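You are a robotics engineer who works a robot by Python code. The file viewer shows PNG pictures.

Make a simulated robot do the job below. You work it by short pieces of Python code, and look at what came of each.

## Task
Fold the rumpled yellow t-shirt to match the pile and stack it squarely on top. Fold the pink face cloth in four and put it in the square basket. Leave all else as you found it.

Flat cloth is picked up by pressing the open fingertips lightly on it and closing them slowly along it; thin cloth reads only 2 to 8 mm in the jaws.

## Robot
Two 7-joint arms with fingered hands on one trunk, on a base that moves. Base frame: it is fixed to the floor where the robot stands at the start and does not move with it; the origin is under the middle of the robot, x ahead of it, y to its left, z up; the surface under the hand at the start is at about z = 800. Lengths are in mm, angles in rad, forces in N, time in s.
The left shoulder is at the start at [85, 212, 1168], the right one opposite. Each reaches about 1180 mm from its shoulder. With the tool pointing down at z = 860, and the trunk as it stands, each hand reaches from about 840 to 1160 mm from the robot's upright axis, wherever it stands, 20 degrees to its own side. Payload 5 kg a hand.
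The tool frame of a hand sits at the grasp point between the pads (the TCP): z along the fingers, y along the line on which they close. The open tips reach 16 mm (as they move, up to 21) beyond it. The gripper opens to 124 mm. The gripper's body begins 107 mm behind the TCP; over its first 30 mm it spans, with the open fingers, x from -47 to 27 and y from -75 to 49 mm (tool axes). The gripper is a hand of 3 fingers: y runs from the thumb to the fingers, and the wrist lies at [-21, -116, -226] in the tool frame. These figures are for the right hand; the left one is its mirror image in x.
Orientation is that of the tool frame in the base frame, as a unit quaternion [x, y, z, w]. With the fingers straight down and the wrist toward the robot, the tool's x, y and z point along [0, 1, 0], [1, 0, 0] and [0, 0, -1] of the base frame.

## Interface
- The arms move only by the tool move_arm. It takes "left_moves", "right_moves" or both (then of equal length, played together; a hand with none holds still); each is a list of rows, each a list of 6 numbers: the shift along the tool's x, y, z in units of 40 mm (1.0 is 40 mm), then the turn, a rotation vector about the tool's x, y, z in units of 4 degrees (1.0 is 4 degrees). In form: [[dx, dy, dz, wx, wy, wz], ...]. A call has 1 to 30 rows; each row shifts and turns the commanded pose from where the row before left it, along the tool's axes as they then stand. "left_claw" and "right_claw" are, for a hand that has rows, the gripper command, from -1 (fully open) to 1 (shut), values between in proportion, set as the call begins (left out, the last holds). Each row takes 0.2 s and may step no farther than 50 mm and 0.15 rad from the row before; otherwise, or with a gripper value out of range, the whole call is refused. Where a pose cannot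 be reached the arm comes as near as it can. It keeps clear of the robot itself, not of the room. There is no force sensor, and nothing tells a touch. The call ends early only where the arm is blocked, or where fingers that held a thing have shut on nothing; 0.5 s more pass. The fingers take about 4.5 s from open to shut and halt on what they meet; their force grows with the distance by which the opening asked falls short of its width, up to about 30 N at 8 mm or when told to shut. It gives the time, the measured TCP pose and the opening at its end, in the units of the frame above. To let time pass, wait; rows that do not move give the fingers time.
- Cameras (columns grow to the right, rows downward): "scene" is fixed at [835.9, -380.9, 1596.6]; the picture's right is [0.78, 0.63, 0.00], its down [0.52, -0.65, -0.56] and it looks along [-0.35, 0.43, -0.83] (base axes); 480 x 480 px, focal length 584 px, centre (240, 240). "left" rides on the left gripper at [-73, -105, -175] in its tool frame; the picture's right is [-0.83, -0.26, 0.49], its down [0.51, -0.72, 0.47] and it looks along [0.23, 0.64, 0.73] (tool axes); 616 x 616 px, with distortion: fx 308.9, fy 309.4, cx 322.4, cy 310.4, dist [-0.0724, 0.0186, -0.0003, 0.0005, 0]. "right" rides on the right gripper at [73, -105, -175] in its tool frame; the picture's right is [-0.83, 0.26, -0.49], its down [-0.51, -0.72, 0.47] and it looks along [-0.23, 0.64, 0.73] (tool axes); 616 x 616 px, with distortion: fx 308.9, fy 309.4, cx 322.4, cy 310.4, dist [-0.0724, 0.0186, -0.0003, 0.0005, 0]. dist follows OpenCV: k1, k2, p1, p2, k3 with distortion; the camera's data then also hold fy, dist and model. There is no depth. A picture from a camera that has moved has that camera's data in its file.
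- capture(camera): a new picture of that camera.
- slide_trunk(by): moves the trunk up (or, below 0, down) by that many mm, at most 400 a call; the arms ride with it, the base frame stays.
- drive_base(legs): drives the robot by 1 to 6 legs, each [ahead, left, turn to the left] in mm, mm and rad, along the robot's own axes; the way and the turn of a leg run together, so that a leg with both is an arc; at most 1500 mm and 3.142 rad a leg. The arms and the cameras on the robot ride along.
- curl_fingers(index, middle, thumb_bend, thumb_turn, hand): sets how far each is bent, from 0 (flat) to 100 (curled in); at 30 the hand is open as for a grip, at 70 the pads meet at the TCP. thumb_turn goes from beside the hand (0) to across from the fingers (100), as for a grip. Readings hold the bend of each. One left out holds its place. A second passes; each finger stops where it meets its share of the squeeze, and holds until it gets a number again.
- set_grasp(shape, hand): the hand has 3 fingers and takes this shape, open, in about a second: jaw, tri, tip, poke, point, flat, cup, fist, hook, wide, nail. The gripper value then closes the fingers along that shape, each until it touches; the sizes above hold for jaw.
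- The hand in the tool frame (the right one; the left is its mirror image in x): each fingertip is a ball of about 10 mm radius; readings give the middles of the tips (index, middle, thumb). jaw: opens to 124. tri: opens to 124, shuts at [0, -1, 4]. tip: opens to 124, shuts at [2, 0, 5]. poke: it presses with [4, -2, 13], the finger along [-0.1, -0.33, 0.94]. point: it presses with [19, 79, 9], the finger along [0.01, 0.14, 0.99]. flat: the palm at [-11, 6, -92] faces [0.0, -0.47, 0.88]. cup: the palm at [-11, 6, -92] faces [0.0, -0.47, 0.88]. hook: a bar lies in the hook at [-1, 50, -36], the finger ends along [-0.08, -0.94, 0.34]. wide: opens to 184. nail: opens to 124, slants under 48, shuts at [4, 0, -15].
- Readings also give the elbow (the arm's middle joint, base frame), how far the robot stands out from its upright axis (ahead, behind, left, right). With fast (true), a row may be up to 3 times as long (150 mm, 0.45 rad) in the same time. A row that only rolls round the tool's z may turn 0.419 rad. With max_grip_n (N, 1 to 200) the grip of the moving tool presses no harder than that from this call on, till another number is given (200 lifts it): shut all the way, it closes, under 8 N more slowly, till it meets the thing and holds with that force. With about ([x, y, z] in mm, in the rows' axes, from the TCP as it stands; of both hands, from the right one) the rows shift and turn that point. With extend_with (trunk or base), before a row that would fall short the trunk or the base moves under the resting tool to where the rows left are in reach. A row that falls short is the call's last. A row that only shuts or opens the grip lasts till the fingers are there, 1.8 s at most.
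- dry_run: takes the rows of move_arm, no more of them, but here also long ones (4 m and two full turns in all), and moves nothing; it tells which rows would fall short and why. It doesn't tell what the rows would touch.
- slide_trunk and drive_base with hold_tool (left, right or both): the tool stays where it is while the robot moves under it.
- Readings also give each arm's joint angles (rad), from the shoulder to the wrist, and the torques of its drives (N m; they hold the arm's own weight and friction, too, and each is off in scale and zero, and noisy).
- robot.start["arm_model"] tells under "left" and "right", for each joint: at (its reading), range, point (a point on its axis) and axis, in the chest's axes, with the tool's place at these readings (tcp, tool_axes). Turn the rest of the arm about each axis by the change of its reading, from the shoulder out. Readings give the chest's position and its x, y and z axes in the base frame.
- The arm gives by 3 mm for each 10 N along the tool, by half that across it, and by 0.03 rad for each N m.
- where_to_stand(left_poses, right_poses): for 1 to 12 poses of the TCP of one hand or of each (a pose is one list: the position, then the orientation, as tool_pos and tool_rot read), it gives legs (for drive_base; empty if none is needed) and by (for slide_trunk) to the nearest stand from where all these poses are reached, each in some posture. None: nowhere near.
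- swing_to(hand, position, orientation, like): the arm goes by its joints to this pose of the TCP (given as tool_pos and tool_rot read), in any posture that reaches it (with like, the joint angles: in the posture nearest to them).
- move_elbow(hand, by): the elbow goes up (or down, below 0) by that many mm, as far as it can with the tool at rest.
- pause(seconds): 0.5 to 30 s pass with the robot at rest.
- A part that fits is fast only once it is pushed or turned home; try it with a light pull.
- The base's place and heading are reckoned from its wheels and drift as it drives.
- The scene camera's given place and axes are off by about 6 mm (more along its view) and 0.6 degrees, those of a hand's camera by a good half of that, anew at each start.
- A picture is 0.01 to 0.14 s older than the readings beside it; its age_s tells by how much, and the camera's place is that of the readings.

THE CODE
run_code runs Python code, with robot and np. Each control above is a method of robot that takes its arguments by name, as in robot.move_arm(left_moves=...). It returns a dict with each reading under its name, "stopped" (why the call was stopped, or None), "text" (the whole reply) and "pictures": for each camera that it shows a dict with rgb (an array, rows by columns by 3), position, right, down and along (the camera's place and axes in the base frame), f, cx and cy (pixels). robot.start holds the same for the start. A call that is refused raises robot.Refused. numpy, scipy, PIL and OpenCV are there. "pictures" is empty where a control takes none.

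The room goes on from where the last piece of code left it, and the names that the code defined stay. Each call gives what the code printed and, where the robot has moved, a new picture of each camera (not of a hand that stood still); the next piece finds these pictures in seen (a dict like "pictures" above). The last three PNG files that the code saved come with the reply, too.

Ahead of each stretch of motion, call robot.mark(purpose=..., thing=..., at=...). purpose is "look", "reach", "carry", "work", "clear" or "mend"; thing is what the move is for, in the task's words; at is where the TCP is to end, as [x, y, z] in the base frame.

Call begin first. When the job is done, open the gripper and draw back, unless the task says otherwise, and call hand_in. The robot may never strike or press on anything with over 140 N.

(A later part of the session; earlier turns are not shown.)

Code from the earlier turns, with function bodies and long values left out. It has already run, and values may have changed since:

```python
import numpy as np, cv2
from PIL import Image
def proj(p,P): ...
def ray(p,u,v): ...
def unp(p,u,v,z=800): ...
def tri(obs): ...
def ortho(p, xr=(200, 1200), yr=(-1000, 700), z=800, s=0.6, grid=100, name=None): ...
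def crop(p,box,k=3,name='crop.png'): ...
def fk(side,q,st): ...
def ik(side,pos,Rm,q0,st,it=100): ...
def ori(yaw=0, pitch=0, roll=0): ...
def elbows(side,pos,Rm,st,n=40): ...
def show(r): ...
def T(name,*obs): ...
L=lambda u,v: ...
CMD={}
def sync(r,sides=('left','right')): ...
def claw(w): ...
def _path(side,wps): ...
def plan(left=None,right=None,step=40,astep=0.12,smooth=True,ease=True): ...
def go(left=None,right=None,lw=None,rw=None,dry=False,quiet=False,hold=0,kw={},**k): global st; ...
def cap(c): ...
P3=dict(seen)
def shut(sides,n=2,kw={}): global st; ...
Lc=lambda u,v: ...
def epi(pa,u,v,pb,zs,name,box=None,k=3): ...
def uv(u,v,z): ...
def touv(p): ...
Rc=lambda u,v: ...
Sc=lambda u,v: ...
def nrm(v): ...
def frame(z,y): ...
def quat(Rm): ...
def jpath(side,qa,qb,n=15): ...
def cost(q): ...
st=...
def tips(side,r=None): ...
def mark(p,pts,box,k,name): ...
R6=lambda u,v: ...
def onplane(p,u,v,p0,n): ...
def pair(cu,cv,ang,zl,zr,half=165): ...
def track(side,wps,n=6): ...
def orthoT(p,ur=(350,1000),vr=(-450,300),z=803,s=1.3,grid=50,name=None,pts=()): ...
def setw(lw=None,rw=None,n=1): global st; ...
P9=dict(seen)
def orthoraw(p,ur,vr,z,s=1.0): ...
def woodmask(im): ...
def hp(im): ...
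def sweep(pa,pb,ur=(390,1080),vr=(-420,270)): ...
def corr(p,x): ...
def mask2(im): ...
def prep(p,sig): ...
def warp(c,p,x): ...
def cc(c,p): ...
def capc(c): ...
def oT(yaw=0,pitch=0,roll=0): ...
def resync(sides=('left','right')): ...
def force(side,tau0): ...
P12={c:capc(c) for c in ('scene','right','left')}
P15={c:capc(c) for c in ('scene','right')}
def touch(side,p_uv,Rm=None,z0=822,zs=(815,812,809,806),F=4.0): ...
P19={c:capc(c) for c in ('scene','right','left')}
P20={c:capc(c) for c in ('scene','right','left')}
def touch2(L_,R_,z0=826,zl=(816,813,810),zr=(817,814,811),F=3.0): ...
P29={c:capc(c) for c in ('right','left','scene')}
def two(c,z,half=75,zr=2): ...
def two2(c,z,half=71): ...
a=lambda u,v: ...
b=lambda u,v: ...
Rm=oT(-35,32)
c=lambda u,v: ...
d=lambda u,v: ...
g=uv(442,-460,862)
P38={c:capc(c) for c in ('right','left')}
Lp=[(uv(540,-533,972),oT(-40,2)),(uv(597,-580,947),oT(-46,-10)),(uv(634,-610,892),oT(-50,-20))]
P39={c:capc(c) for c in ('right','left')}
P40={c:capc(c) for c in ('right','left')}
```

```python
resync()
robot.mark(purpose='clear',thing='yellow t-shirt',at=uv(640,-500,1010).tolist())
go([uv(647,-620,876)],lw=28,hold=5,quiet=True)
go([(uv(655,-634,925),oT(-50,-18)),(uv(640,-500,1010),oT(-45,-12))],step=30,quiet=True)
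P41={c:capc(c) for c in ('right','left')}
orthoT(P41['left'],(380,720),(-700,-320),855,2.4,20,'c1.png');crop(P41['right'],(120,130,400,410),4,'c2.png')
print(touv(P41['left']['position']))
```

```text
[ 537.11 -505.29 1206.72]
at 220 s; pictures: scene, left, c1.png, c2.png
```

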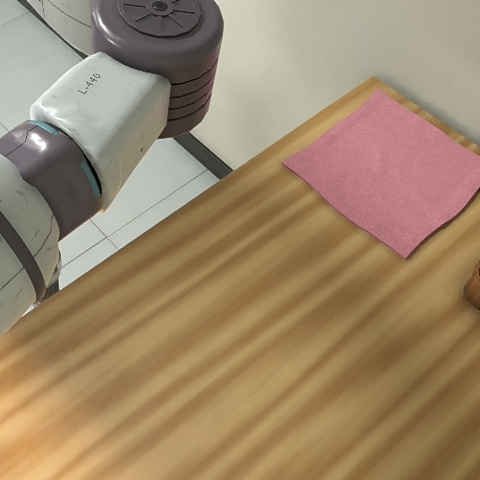

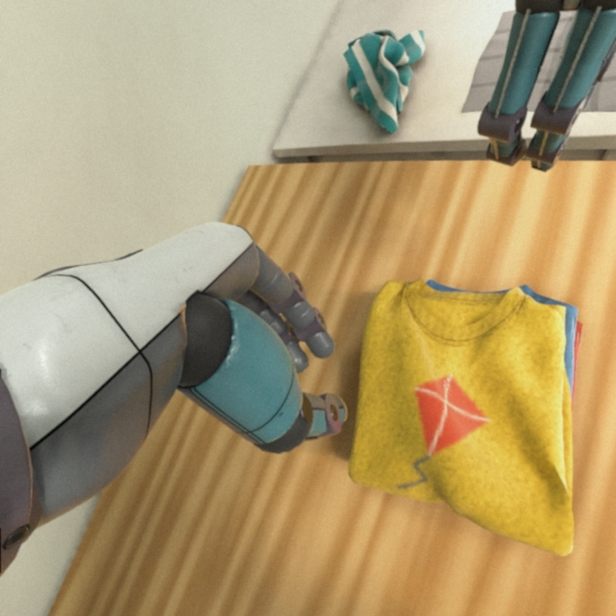

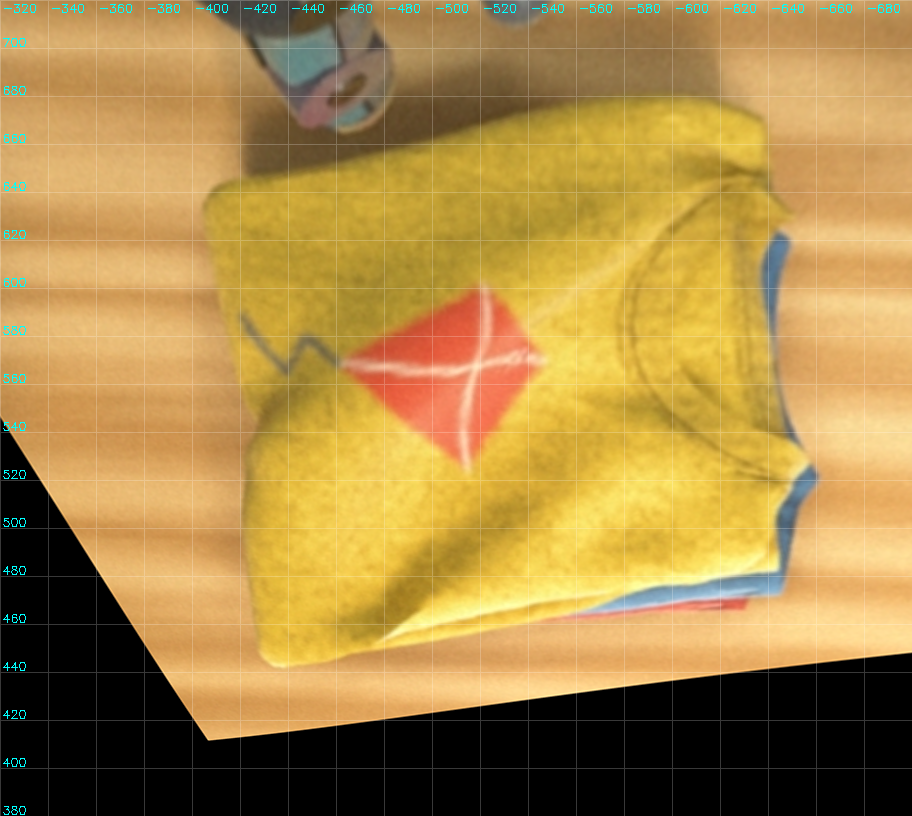

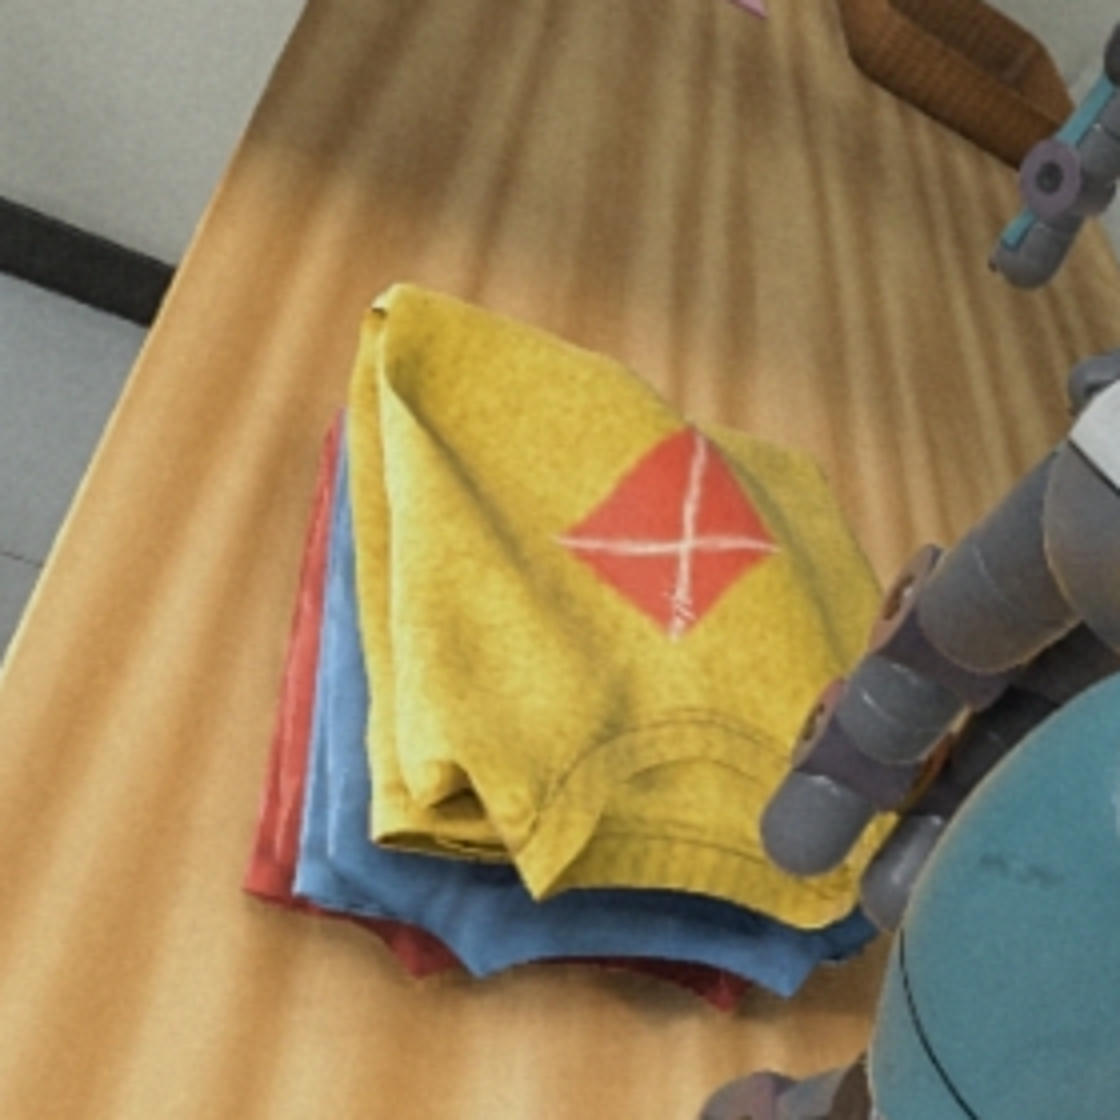

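```python
crop(P41['left'],(340,260,600,570),3,'c1.png')
a=lambda u,v:(P41['right'],120+u/4-.4,130+v/4-.4)
l=P41['left']
for n,o in [('kite centre',(a(688,547),(l,446,404))),('kite near',(a(555,542),(l,489,420))),('kite far',(a(778,548),(l,415,388))),('kite top',(a(675,637),(l,451,375))),('kite bottom',(a(695,425),(l,430,455))),('near-left',(a(398,285),(l,570,552))),('collar tip',(a(540,900),(l,521,286))),('far-left',(a(812,455),(l,352,480)))]:
    X,e=tri(o);print(n,touv(X).round(),e)
```

```text
kite centre [ 564. -515.  871.] [0.6, 0.6]
kite near [ 523. -514.  850.] [1.7, 1.7]
kite far [ 593. -520.  889.] [1.9, 1.9]
kite top [ 568. -546.  855.] [1.6, 1.6]
kite bottom [ 562. -465.  886.] [2.5, 2.5]
near-left [ 447. -437.  873.] [0.8, 0.8]
collar tip [ 523. -661.  849.] [0.9, 0.9]
far-left [ 636. -407.  857.] [1.3, 1.3]
at 220 s; pictures: c1.png
```

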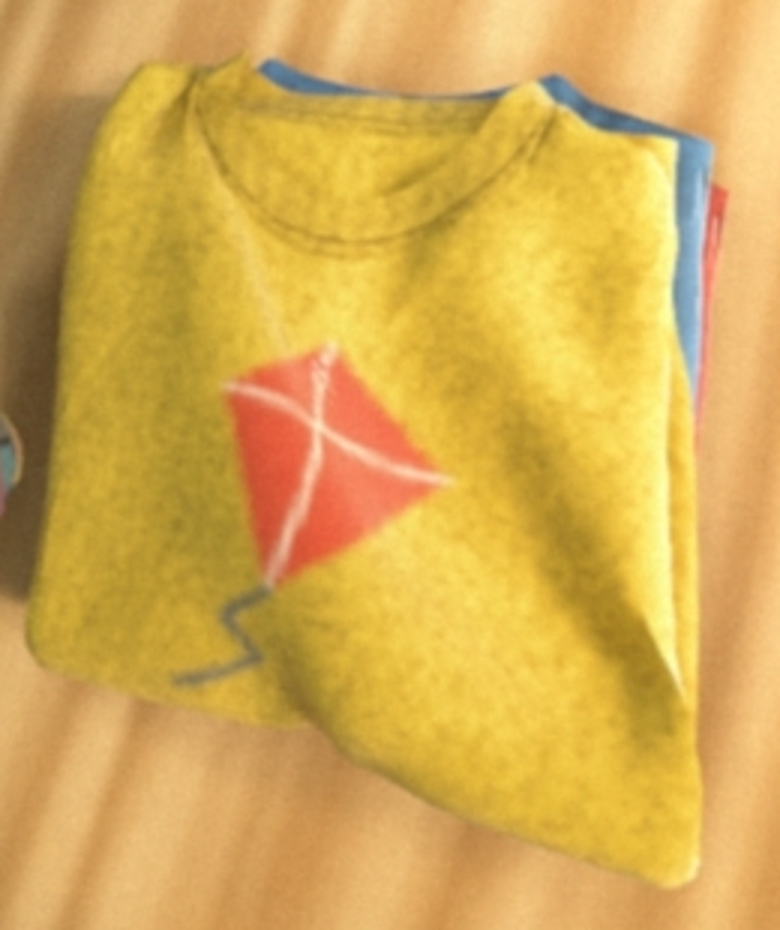

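```python
robot.mark(purpose='work',thing='yellow t-shirt',at=uv(578,-495,856).tolist())
st=robot.set_grasp(shape='flat',hand='left');print(st['left_fingertips'],st['left_bend'],touv(st['left_tool_pos']))
resync(['left'])
Rf=oT(-62,24);cpt=np.array([3,62,-61.])
def palm(u,v,z,Rm=None):
    Rm=Rf if Rm is None else Rm
    return (uv(u,v,z)-Rm@cpt,Rm)
p,_=palm(578,-495,858)
for n,t in [('tips',t) for t in st['left_fingertips']]+[('palm',[11,6,-92]),('cam',[-73,-105,-175]),('wrist',[21,-116,-226])]: print(n,touv(p+Rf@np.array(t)).round())
Lp=[palm(578,-495,925),palm(578,-495,858)]
go(Lp,dry=True);track('left',Lp)
```

```text
[[-16.2, 116.4, -28.4], [14.7, 128.1, -20.8], [-56.1, 66.4, -57.7]] [3.0, 2.0, 33.0, 14.0] [ 640.36 -500.83 1010.4 ]
tips [ 591. -560.  850.]
tips [ 624. -557.  848.]
tips [ 528. -527.  857.]
palm [ 555. -435.  864.]
cam [ 418. -355.  894.]
wrist [ 486. -284.  936.]
9 rows: every row is in reach
left fingertips at the last pose, as now bent (base frame): [[498.0, -643.0, 850.0], [532.0, -646.0, 848.0], [442.0, -602.0, 857.0]]
left 0 [ 1.33  0.4  -1.55  1.84  0.36 -0.57  0.73] elbow [ 404.  149. 1047.] wrist [ 487. -284. 1003.]
left 1 [ 1.24  0.38 -1.55  1.74  0.28 -0.48  0.72] elbow [ 383.  140. 1013.] wrist [ 486. -284.  936.]
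at 220 s; pictures: scene, left
```

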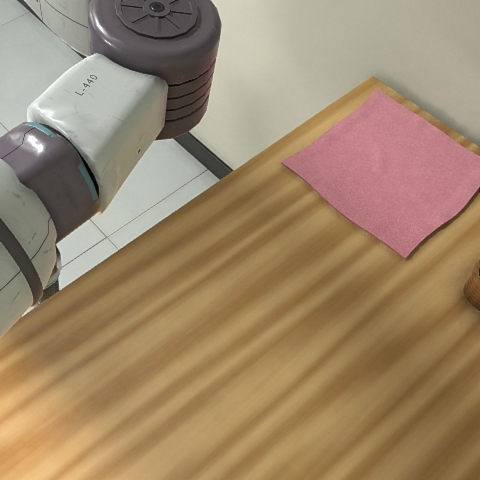

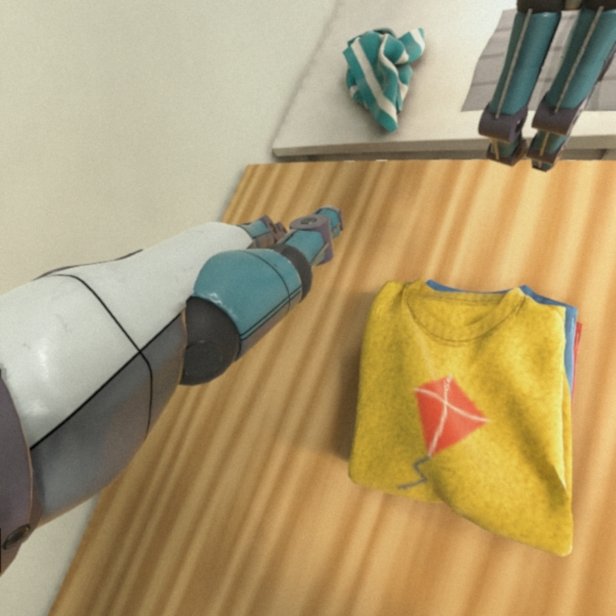

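```python
Rf=oT(-62,27)
robot.mark(purpose='work',thing='yellow t-shirt',at=palm(566,-468,860)[0].tolist())
go([palm(566,-468,935),palm(566,-468,895)],step=28,quiet=True);tau=np.array(st['left_joint torques'])
for z in (868,860,854):
    go([palm(566,-468,z)],step=12,quiet=True);f=force('left',tau);e=st['left_tool_pos'][2]-CMD['left'][0][2]
    print(z,round(e,1),f.round(1),st['left_fingertips'],[touv(t).round() for t in tips('left')])
    if f[2]>7: break
crop(cap('right'),(120,130,400,410),3,'c1.png')
robot.mark(purpose='clear',thing='yellow t-shirt',at=palm(566,-455,960)[0].tolist())
go([palm(566,-468,900),palm(570,-450,985,oT(-55,10))],step=28,quiet=True)
P42={c:capc(c) for c in ('right','left')}
crop(P42['right'],(120,130,400,410),4,'c2.png')
```

```text
868 0.1 [ 0.8 -0.5  0.3] [[-15.9, 116.0, -26.8], [15.1, 131.0, -23.5], [-50.5, 69.3, -56.5]] [array([ 579., -533.,  862.]), array([ 613., -531.,  866.]), array([ 523., -500.,  867.])]
860 0.9 [ 2.3 -2.7  1.3] [[-16.7, 117.5, -26.8], [15.9, 132.6, -24.9], [-50.5, 69.3, -56.5]] [array([ 579., -534.,  856.]), array([ 614., -532.,  861.]), array([ 523., -500.,  860.])]
854 2.6 [ 2.4 -2.2  3.6] [[-16.8, 121.0, -35.8], [15.1, 133.2, -26.6], [-51.2, 69.0, -58.9]] [array([ 578., -533.,  862.]), array([ 614., -532.,  859.]), array([ 521., -499.,  858.])]
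at 228 s; pictures: scene, left, c1.png, c2.png
```

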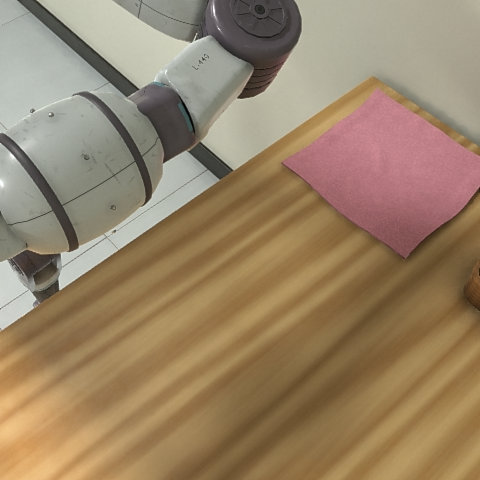

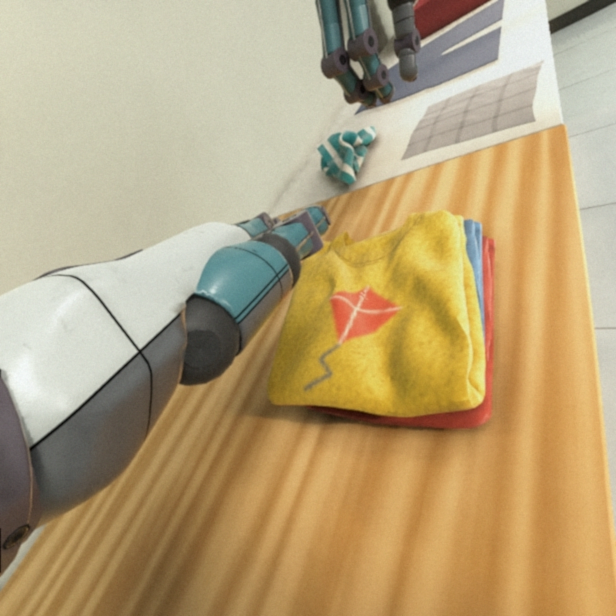

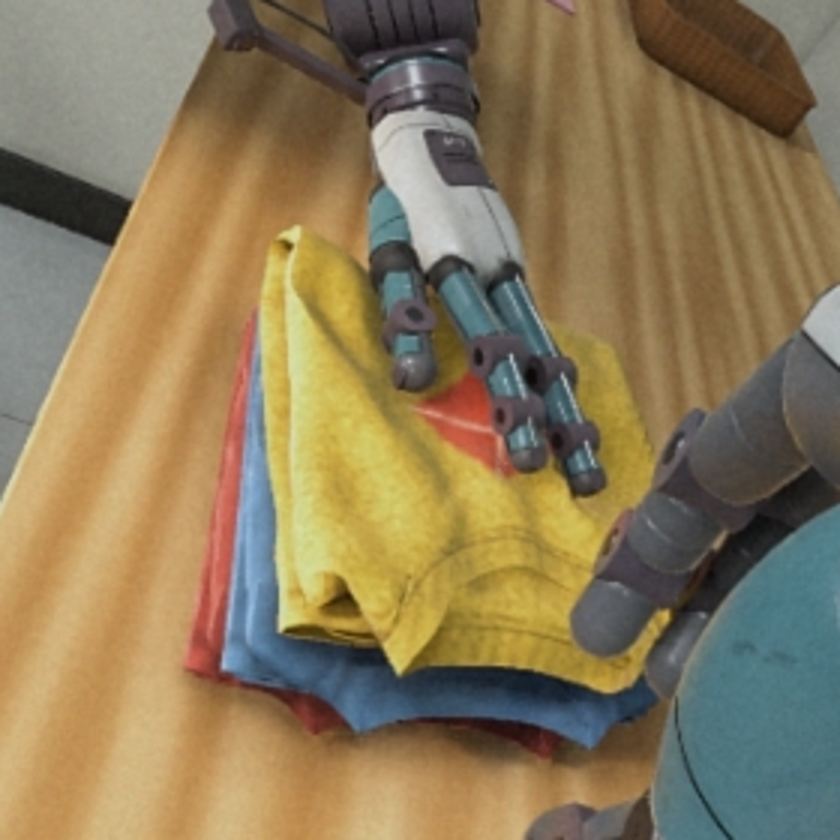

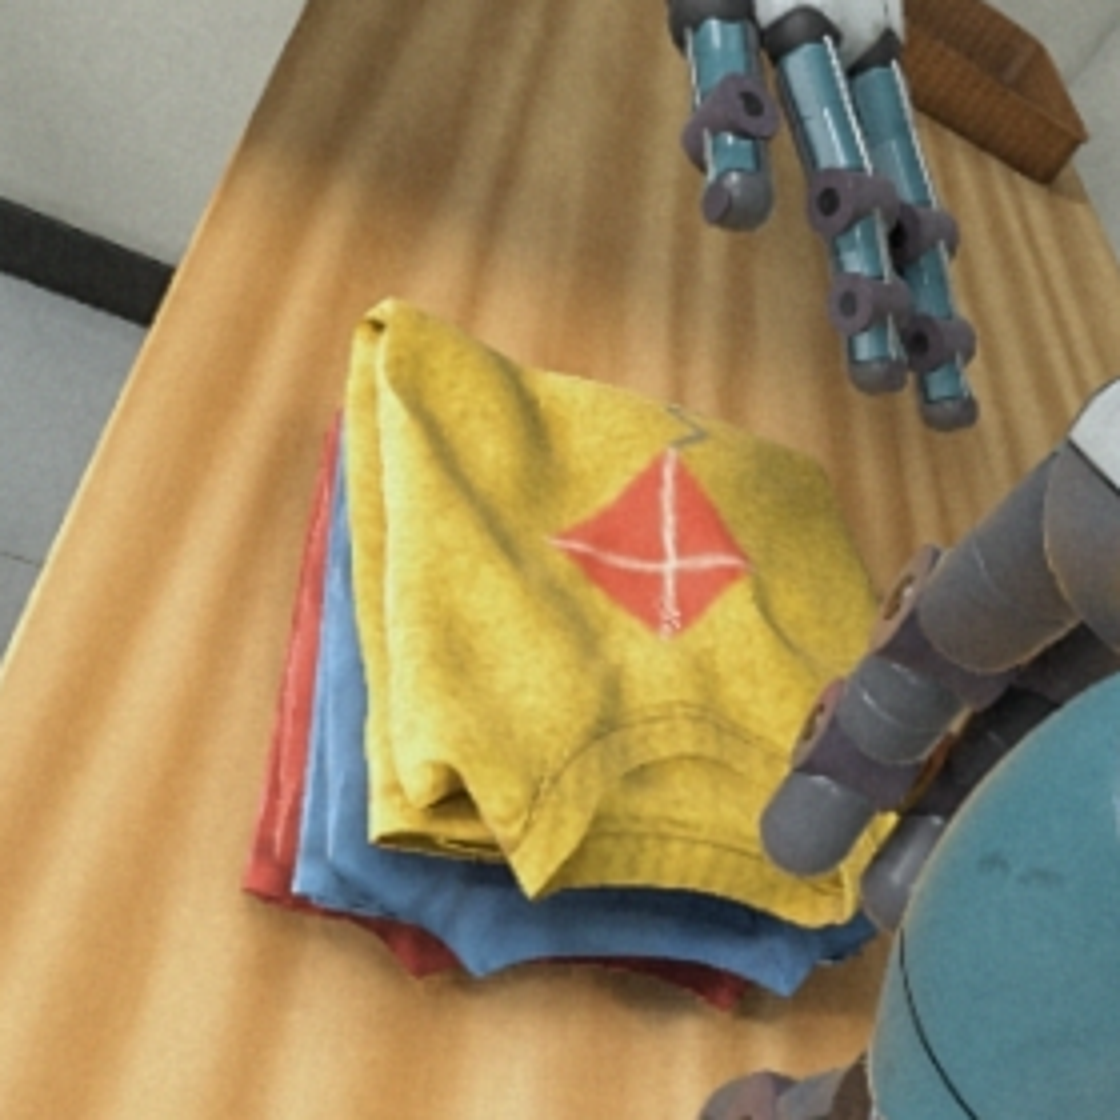

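```python
crop(P42['left'],(255,190,515,440),4,'c1.png')
a=lambda u,v:(P42['right'],120+u/4-.4,130+v/4-.4)
l=P42['left']
for n,o in [('kite centre',(a(670,567),(l,356,311))),('kite near',(a(550,541),(l,401,308))),('kite far',(a(752,562),(l,331,299))),('kite top',(a(667,637),(l,368,286))),('kite bottom',(a(672,450),(l,340,344))),('near-left',(a(385,300),(l,478,402))),('far-left',(a(815,458),(l,271,399))),('tail',(a(703,437),(l,321,360)))]:
    X,e=tri(o);print(n,touv(X).round(),e)
```

```text
kite centre [ 567. -510.  857.] [2.7, 2.7]
kite near [ 521. -515.  852.] [2.1, 2.1]
kite far [ 590. -514.  876.] [1.6, 1.6]
kite top [ 565. -545.  855.] [1.9, 1.9]
kite bottom [ 561. -462.  871.] [2.1, 2.1]
near-left [ 445. -427.  858.] [0.0, 0.0]
far-left [ 640. -405.  855.] [1.4, 1.4]
tail [ 576. -444.  871.] [2.3, 2.3]
at 228 s; pictures: c1.png
```

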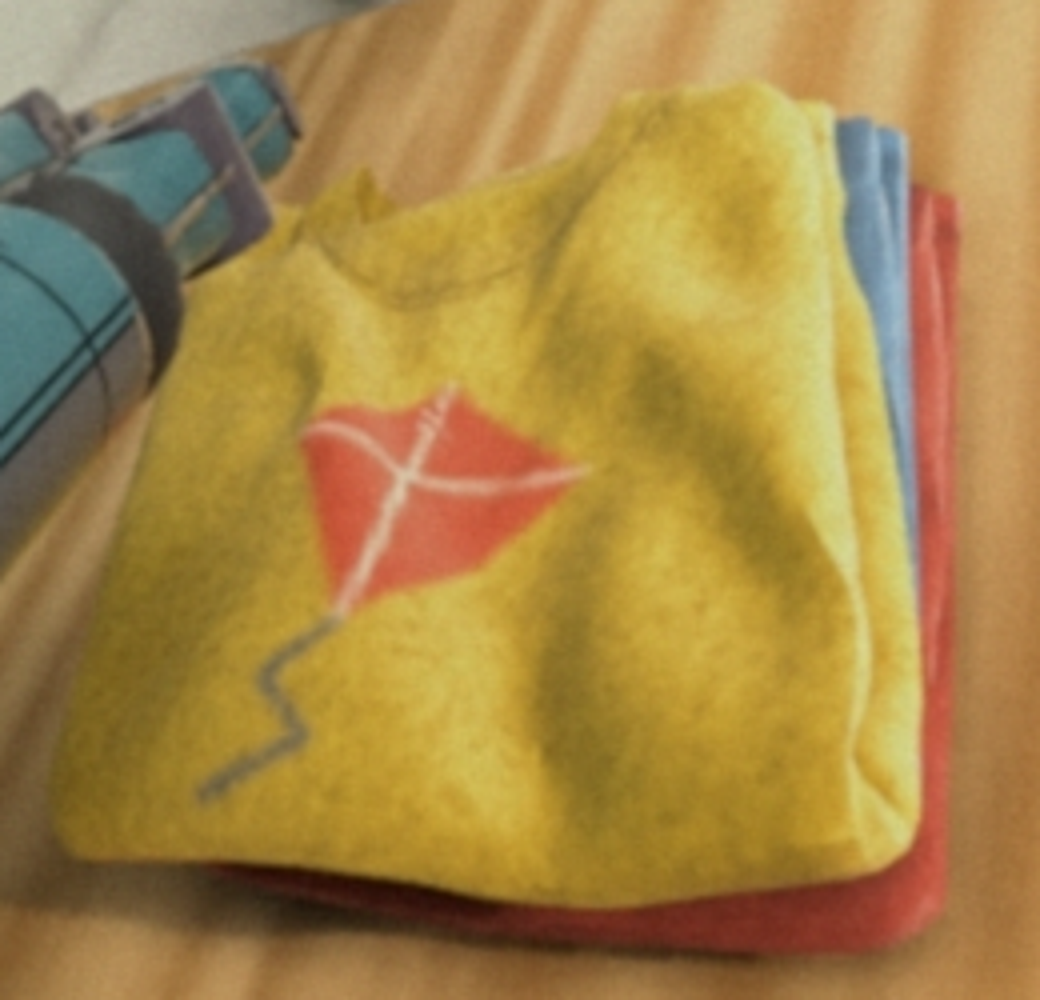

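```python
def hmap(pa,pb,ur=(430,700),vr=(-680,-390),zs=np.arange(825,905,2.),win=9,name='c1.png'):
    sc=[];ims=[]
    for z in zs:
        A=orthoraw(pa,ur,vr,z).astype(np.float32);B=orthoraw(pb,ur,vr,z).astype(np.float32);ims.append(A)
        f=lambda I:(lambda g:cv2.GaussianBlur(g,(0,0),1.2)-cv2.GaussianBlur(g,(0,0),5))(np.log(I[...,1]+5))
        a_,b_=np.tanh(f(A)*40),np.tanh(f(B)*40);G=lambda x:cv2.GaussianBlur(x,(0,0),win)
        sc.append(G(a_*b_)/np.sqrt(G(a_*a_)*G(b_*b_)+1e-9))
    sc=np.array(sc);k=sc.argmax(0);h=zs[k];c=sc.max(0)
    vis=cv2.applyColorMap(np.clip((h-zs[0])/(zs[-1]-zs[0])*255,0,255).astype(np.uint8),cv2.COLORMAP_JET)[...,::-1].copy();vis[c<0.3]//=4
    vis=cv2.resize(vis,None,fx=3,fy=3,interpolation=cv2.INTER_NEAREST)
    for i in range(10,h.shape[0],20):
        for j in range(10,h.shape[1],20):
            if c[i,j]>0.3: cv2.putText(vis,str(int(h[i,j])),(j*3-14,i*3+4),0,.42,(0,0,0),1)
    Image.fromarray(vis).save(name);return h,c
h,c=hmap(P42['left'],P42['right'])
```

```text
at 228 s; pictures: c1.png
```

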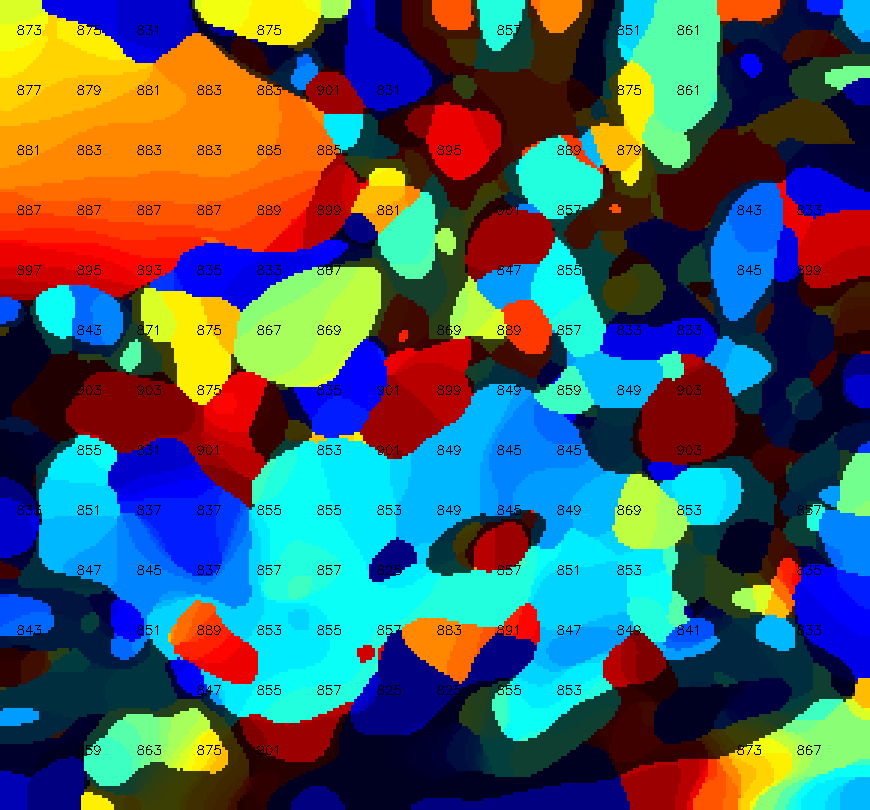

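```python
resync(['left'])
robot.mark(purpose='work',thing='yellow t-shirt',at=palm(583,-462,851)[0].tolist())
Rf=oT(-64,28)
go([palm(583,-462,905),palm(583,-462,870),palm(583,-462,850)],step=18,hold=2,quiet=True)
print(force('left',tau).round(1),[touv(t).round() for t in tips('left')])
robot.mark(purpose='clear',thing='yellow t-shirt',at=palm(600,-440,1010,oT(-50,0))[0].tolist())
go([palm(583,-462,900),palm(600,-440,1010,oT(-50,0))],step=30,quiet=True)
P43={c:capc(c) for c in ('right','left')}
crop(P43['right'],(120,130,400,410),4,'c2.png');crop(P43['left'],(280,180,580,480),3,'c1.png')
```

```text
[ 1.6 -2.4  7.1] [array([ 594., -529.,  857.]), array([ 627., -528.,  858.]), array([ 538., -492.,  856.])]
at 232 s; pictures: scene, left, c2.png, c1.png
```

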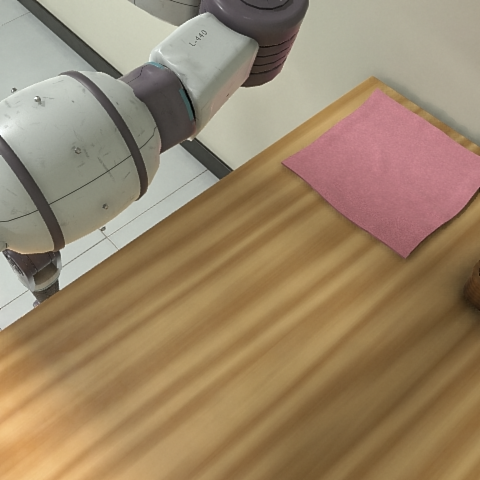

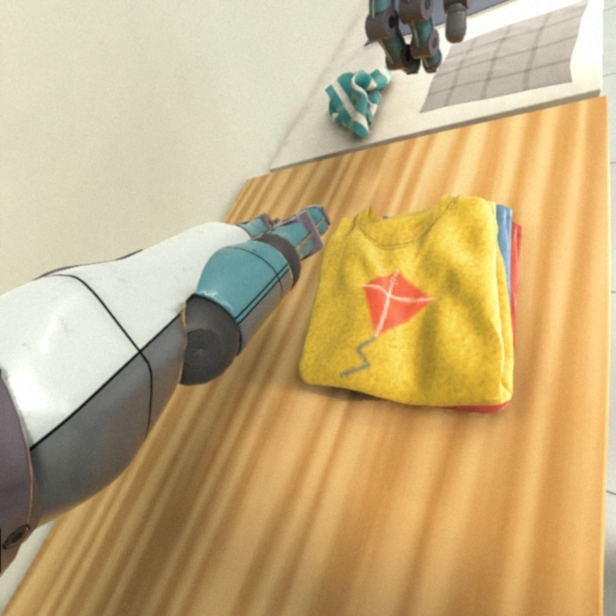

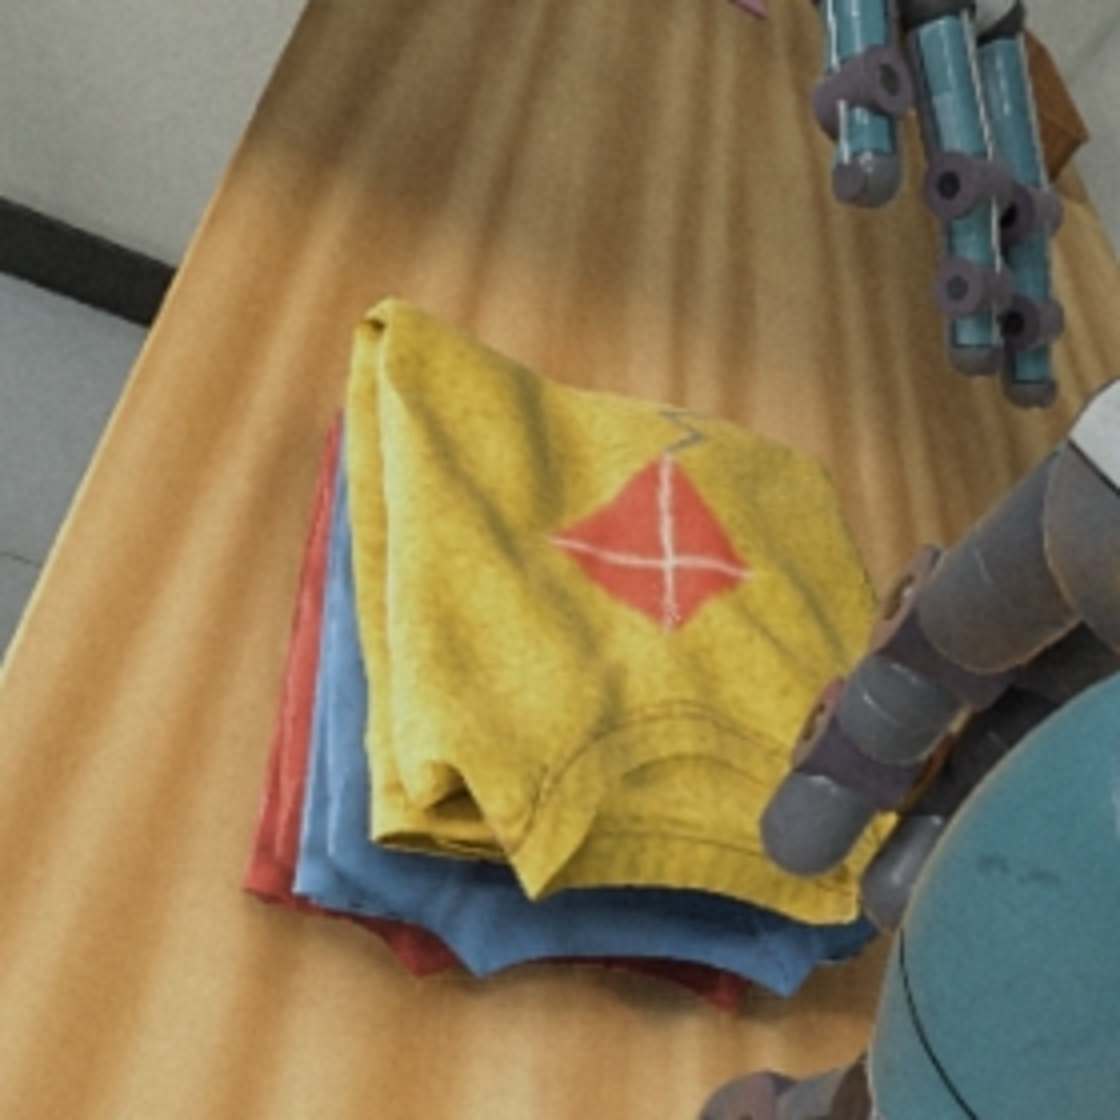

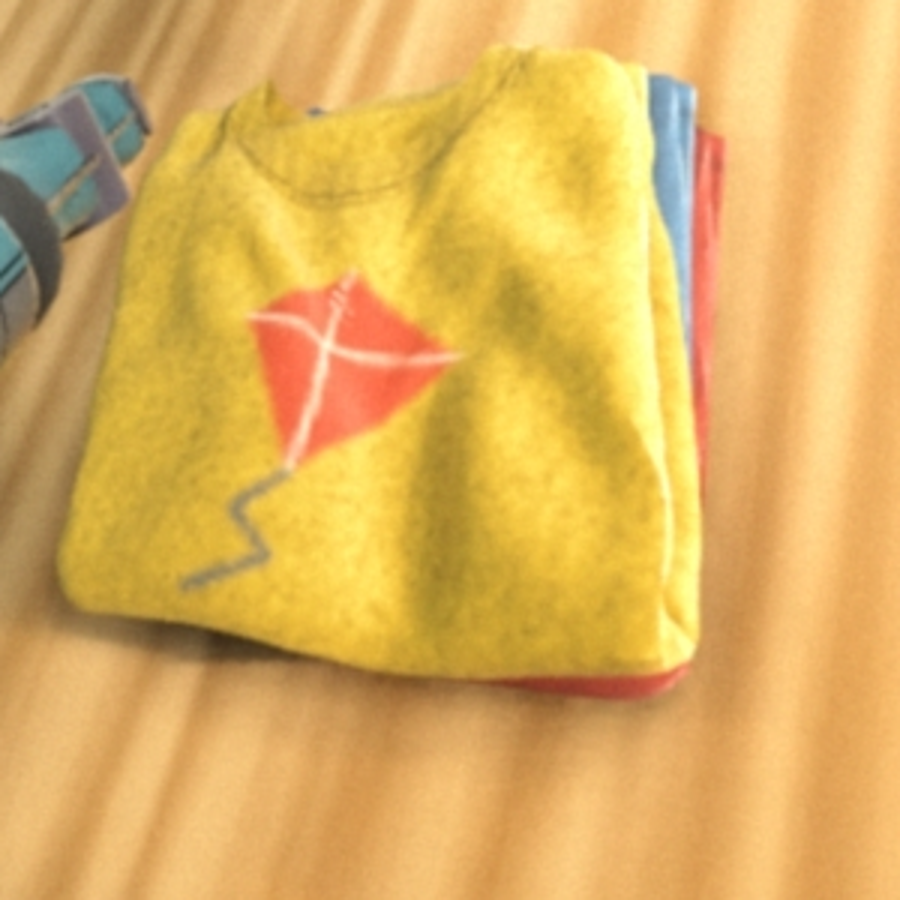

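```python
import inspect
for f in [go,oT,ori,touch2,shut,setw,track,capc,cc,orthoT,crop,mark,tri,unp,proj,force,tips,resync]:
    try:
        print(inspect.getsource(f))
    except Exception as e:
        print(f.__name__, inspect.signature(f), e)
S=capc('scene')
from PIL import Image
Image.fromarray(S['rgb']).resize((960,960),Image.LANCZOS).save('s.png')
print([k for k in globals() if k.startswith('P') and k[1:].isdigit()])
```

```text
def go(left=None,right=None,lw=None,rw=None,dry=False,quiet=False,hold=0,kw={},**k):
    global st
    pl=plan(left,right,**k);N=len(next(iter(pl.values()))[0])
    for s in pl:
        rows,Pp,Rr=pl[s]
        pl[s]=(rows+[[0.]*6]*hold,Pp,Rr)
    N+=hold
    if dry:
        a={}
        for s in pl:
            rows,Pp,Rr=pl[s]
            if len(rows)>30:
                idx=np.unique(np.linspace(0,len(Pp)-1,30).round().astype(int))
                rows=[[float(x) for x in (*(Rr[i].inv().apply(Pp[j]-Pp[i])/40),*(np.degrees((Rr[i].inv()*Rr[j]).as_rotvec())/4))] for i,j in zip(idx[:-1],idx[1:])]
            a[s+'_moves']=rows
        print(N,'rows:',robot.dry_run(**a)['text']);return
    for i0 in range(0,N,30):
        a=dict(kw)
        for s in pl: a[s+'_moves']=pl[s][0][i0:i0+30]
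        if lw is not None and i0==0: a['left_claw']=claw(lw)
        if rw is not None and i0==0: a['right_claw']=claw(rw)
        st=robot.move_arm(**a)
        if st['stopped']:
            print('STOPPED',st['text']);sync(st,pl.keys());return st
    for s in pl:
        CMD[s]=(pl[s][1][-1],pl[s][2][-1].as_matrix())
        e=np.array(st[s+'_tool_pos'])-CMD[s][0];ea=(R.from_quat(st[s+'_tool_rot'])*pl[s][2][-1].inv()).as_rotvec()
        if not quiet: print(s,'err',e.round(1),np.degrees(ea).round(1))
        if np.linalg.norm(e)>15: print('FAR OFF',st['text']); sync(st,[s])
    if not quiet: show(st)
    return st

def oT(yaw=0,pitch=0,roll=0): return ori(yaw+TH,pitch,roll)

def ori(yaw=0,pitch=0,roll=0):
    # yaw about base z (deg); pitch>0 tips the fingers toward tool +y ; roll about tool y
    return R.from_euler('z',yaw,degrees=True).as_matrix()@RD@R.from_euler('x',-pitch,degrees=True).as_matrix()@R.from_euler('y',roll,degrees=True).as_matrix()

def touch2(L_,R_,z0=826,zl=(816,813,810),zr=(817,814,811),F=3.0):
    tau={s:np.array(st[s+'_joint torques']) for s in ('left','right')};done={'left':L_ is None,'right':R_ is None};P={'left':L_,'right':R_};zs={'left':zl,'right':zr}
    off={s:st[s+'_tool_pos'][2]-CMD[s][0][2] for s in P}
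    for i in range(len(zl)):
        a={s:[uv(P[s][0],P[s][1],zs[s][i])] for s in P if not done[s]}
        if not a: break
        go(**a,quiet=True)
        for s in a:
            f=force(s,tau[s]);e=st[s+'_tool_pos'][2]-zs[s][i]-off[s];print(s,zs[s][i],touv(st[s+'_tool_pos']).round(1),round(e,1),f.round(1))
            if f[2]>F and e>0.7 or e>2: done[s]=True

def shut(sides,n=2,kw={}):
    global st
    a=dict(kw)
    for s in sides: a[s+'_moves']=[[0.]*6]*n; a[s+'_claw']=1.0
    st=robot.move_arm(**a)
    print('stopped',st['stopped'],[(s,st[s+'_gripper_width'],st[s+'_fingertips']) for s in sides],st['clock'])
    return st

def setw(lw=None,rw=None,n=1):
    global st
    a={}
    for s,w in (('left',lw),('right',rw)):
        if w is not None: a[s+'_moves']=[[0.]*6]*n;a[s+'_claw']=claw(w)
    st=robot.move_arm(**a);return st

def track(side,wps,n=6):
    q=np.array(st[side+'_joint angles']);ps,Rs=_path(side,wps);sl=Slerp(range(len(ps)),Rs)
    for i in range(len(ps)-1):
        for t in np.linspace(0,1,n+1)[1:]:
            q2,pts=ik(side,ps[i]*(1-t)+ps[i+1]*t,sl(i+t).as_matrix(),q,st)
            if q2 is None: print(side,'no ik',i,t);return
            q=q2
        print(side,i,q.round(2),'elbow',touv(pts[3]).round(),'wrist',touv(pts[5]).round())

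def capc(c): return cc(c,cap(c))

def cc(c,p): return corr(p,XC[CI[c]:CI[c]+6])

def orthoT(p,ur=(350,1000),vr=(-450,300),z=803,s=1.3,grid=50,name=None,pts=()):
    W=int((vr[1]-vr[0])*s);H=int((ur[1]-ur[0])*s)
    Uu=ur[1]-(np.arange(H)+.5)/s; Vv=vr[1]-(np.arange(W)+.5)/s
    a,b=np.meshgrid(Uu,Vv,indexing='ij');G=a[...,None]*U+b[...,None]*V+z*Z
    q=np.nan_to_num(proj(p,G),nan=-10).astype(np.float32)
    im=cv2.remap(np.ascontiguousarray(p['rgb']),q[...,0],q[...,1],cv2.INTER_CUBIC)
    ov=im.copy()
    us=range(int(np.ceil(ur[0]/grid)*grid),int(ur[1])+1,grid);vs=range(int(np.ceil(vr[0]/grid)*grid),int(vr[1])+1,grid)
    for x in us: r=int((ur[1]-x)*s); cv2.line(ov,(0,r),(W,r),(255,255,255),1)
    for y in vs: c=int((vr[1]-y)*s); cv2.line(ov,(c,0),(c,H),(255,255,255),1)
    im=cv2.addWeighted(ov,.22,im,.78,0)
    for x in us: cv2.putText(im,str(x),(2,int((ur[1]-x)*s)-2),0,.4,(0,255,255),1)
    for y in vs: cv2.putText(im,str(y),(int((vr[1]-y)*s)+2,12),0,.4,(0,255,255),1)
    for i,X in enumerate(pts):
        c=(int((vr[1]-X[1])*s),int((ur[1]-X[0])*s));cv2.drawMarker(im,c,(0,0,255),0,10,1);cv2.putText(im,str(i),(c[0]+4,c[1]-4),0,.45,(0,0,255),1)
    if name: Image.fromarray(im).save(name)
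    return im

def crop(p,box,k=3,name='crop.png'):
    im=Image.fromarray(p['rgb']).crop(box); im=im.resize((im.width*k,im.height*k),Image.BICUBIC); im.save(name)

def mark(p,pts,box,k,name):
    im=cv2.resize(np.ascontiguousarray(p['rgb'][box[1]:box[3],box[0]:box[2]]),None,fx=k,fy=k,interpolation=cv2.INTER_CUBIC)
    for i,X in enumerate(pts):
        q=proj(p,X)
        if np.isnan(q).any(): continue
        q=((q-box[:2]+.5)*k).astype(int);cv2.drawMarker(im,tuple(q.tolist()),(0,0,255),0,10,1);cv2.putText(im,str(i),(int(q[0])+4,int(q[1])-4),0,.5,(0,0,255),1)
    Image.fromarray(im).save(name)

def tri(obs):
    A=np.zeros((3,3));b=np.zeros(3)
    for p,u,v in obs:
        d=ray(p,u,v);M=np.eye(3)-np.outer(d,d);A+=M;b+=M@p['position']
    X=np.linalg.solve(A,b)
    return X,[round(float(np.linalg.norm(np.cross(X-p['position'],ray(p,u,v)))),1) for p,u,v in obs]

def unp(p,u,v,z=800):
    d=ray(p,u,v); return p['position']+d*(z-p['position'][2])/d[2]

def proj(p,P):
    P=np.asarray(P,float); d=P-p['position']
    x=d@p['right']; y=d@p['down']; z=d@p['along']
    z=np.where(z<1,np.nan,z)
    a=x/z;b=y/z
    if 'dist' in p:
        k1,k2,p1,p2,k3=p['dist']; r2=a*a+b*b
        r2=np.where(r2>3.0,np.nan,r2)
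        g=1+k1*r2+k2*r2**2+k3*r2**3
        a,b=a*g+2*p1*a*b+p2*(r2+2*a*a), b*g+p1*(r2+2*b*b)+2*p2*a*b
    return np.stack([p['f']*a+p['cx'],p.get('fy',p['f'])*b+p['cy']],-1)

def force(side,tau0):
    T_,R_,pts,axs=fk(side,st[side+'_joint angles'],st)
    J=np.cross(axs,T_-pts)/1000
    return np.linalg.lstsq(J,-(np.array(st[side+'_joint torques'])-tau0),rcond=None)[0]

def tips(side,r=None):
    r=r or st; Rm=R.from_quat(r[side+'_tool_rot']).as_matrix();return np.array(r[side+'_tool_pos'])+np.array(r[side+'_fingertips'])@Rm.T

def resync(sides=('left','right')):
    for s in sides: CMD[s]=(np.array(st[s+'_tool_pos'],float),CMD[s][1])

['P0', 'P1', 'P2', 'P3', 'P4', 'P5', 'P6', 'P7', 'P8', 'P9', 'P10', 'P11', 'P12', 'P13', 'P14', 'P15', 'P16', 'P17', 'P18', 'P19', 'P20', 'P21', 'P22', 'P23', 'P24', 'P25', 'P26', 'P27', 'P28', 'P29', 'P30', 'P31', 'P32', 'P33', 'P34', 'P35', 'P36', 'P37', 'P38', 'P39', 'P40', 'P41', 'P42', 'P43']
at 232 s; pictures: s.png
```

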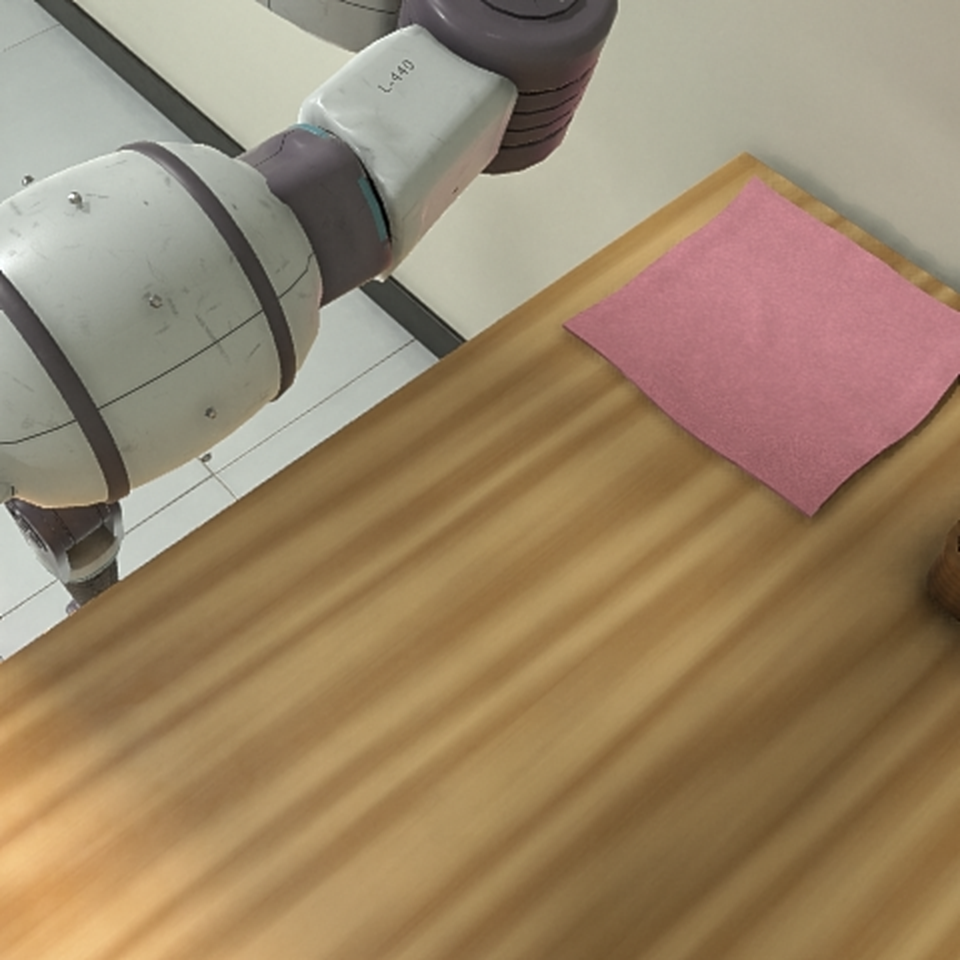

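```python
def sheet(lst,name,k=1):
    ims=[np.ascontiguousarray(p['rgb']) for p in lst]
    while len(ims)%2: ims.append(np.zeros_like(ims[0]))
    rows=[np.hstack(ims[i:i+2]) for i in range(0,len(ims),2)]
    Image.fromarray(np.vstack(rows)).save(name)
sheet([P19['left'],P20['left'],P3['left'],P9['right']],'a.png')
sheet([P12['right'],P15['right'],P29['right'],capc('right')],'b.png')
orthoT(S,ur=(350,900),vr=(100,620),z=801,s=1.8,name='c.png')
print(P19['left'].keys())
```

```text
dict_keys(['position', 'right', 'down', 'along', 'f', 'cx', 'cy', 'fy', 'dist', 'model', 'age_s', 'rgb'])
at 232 s; pictures: a.png, b.png, c.png
```

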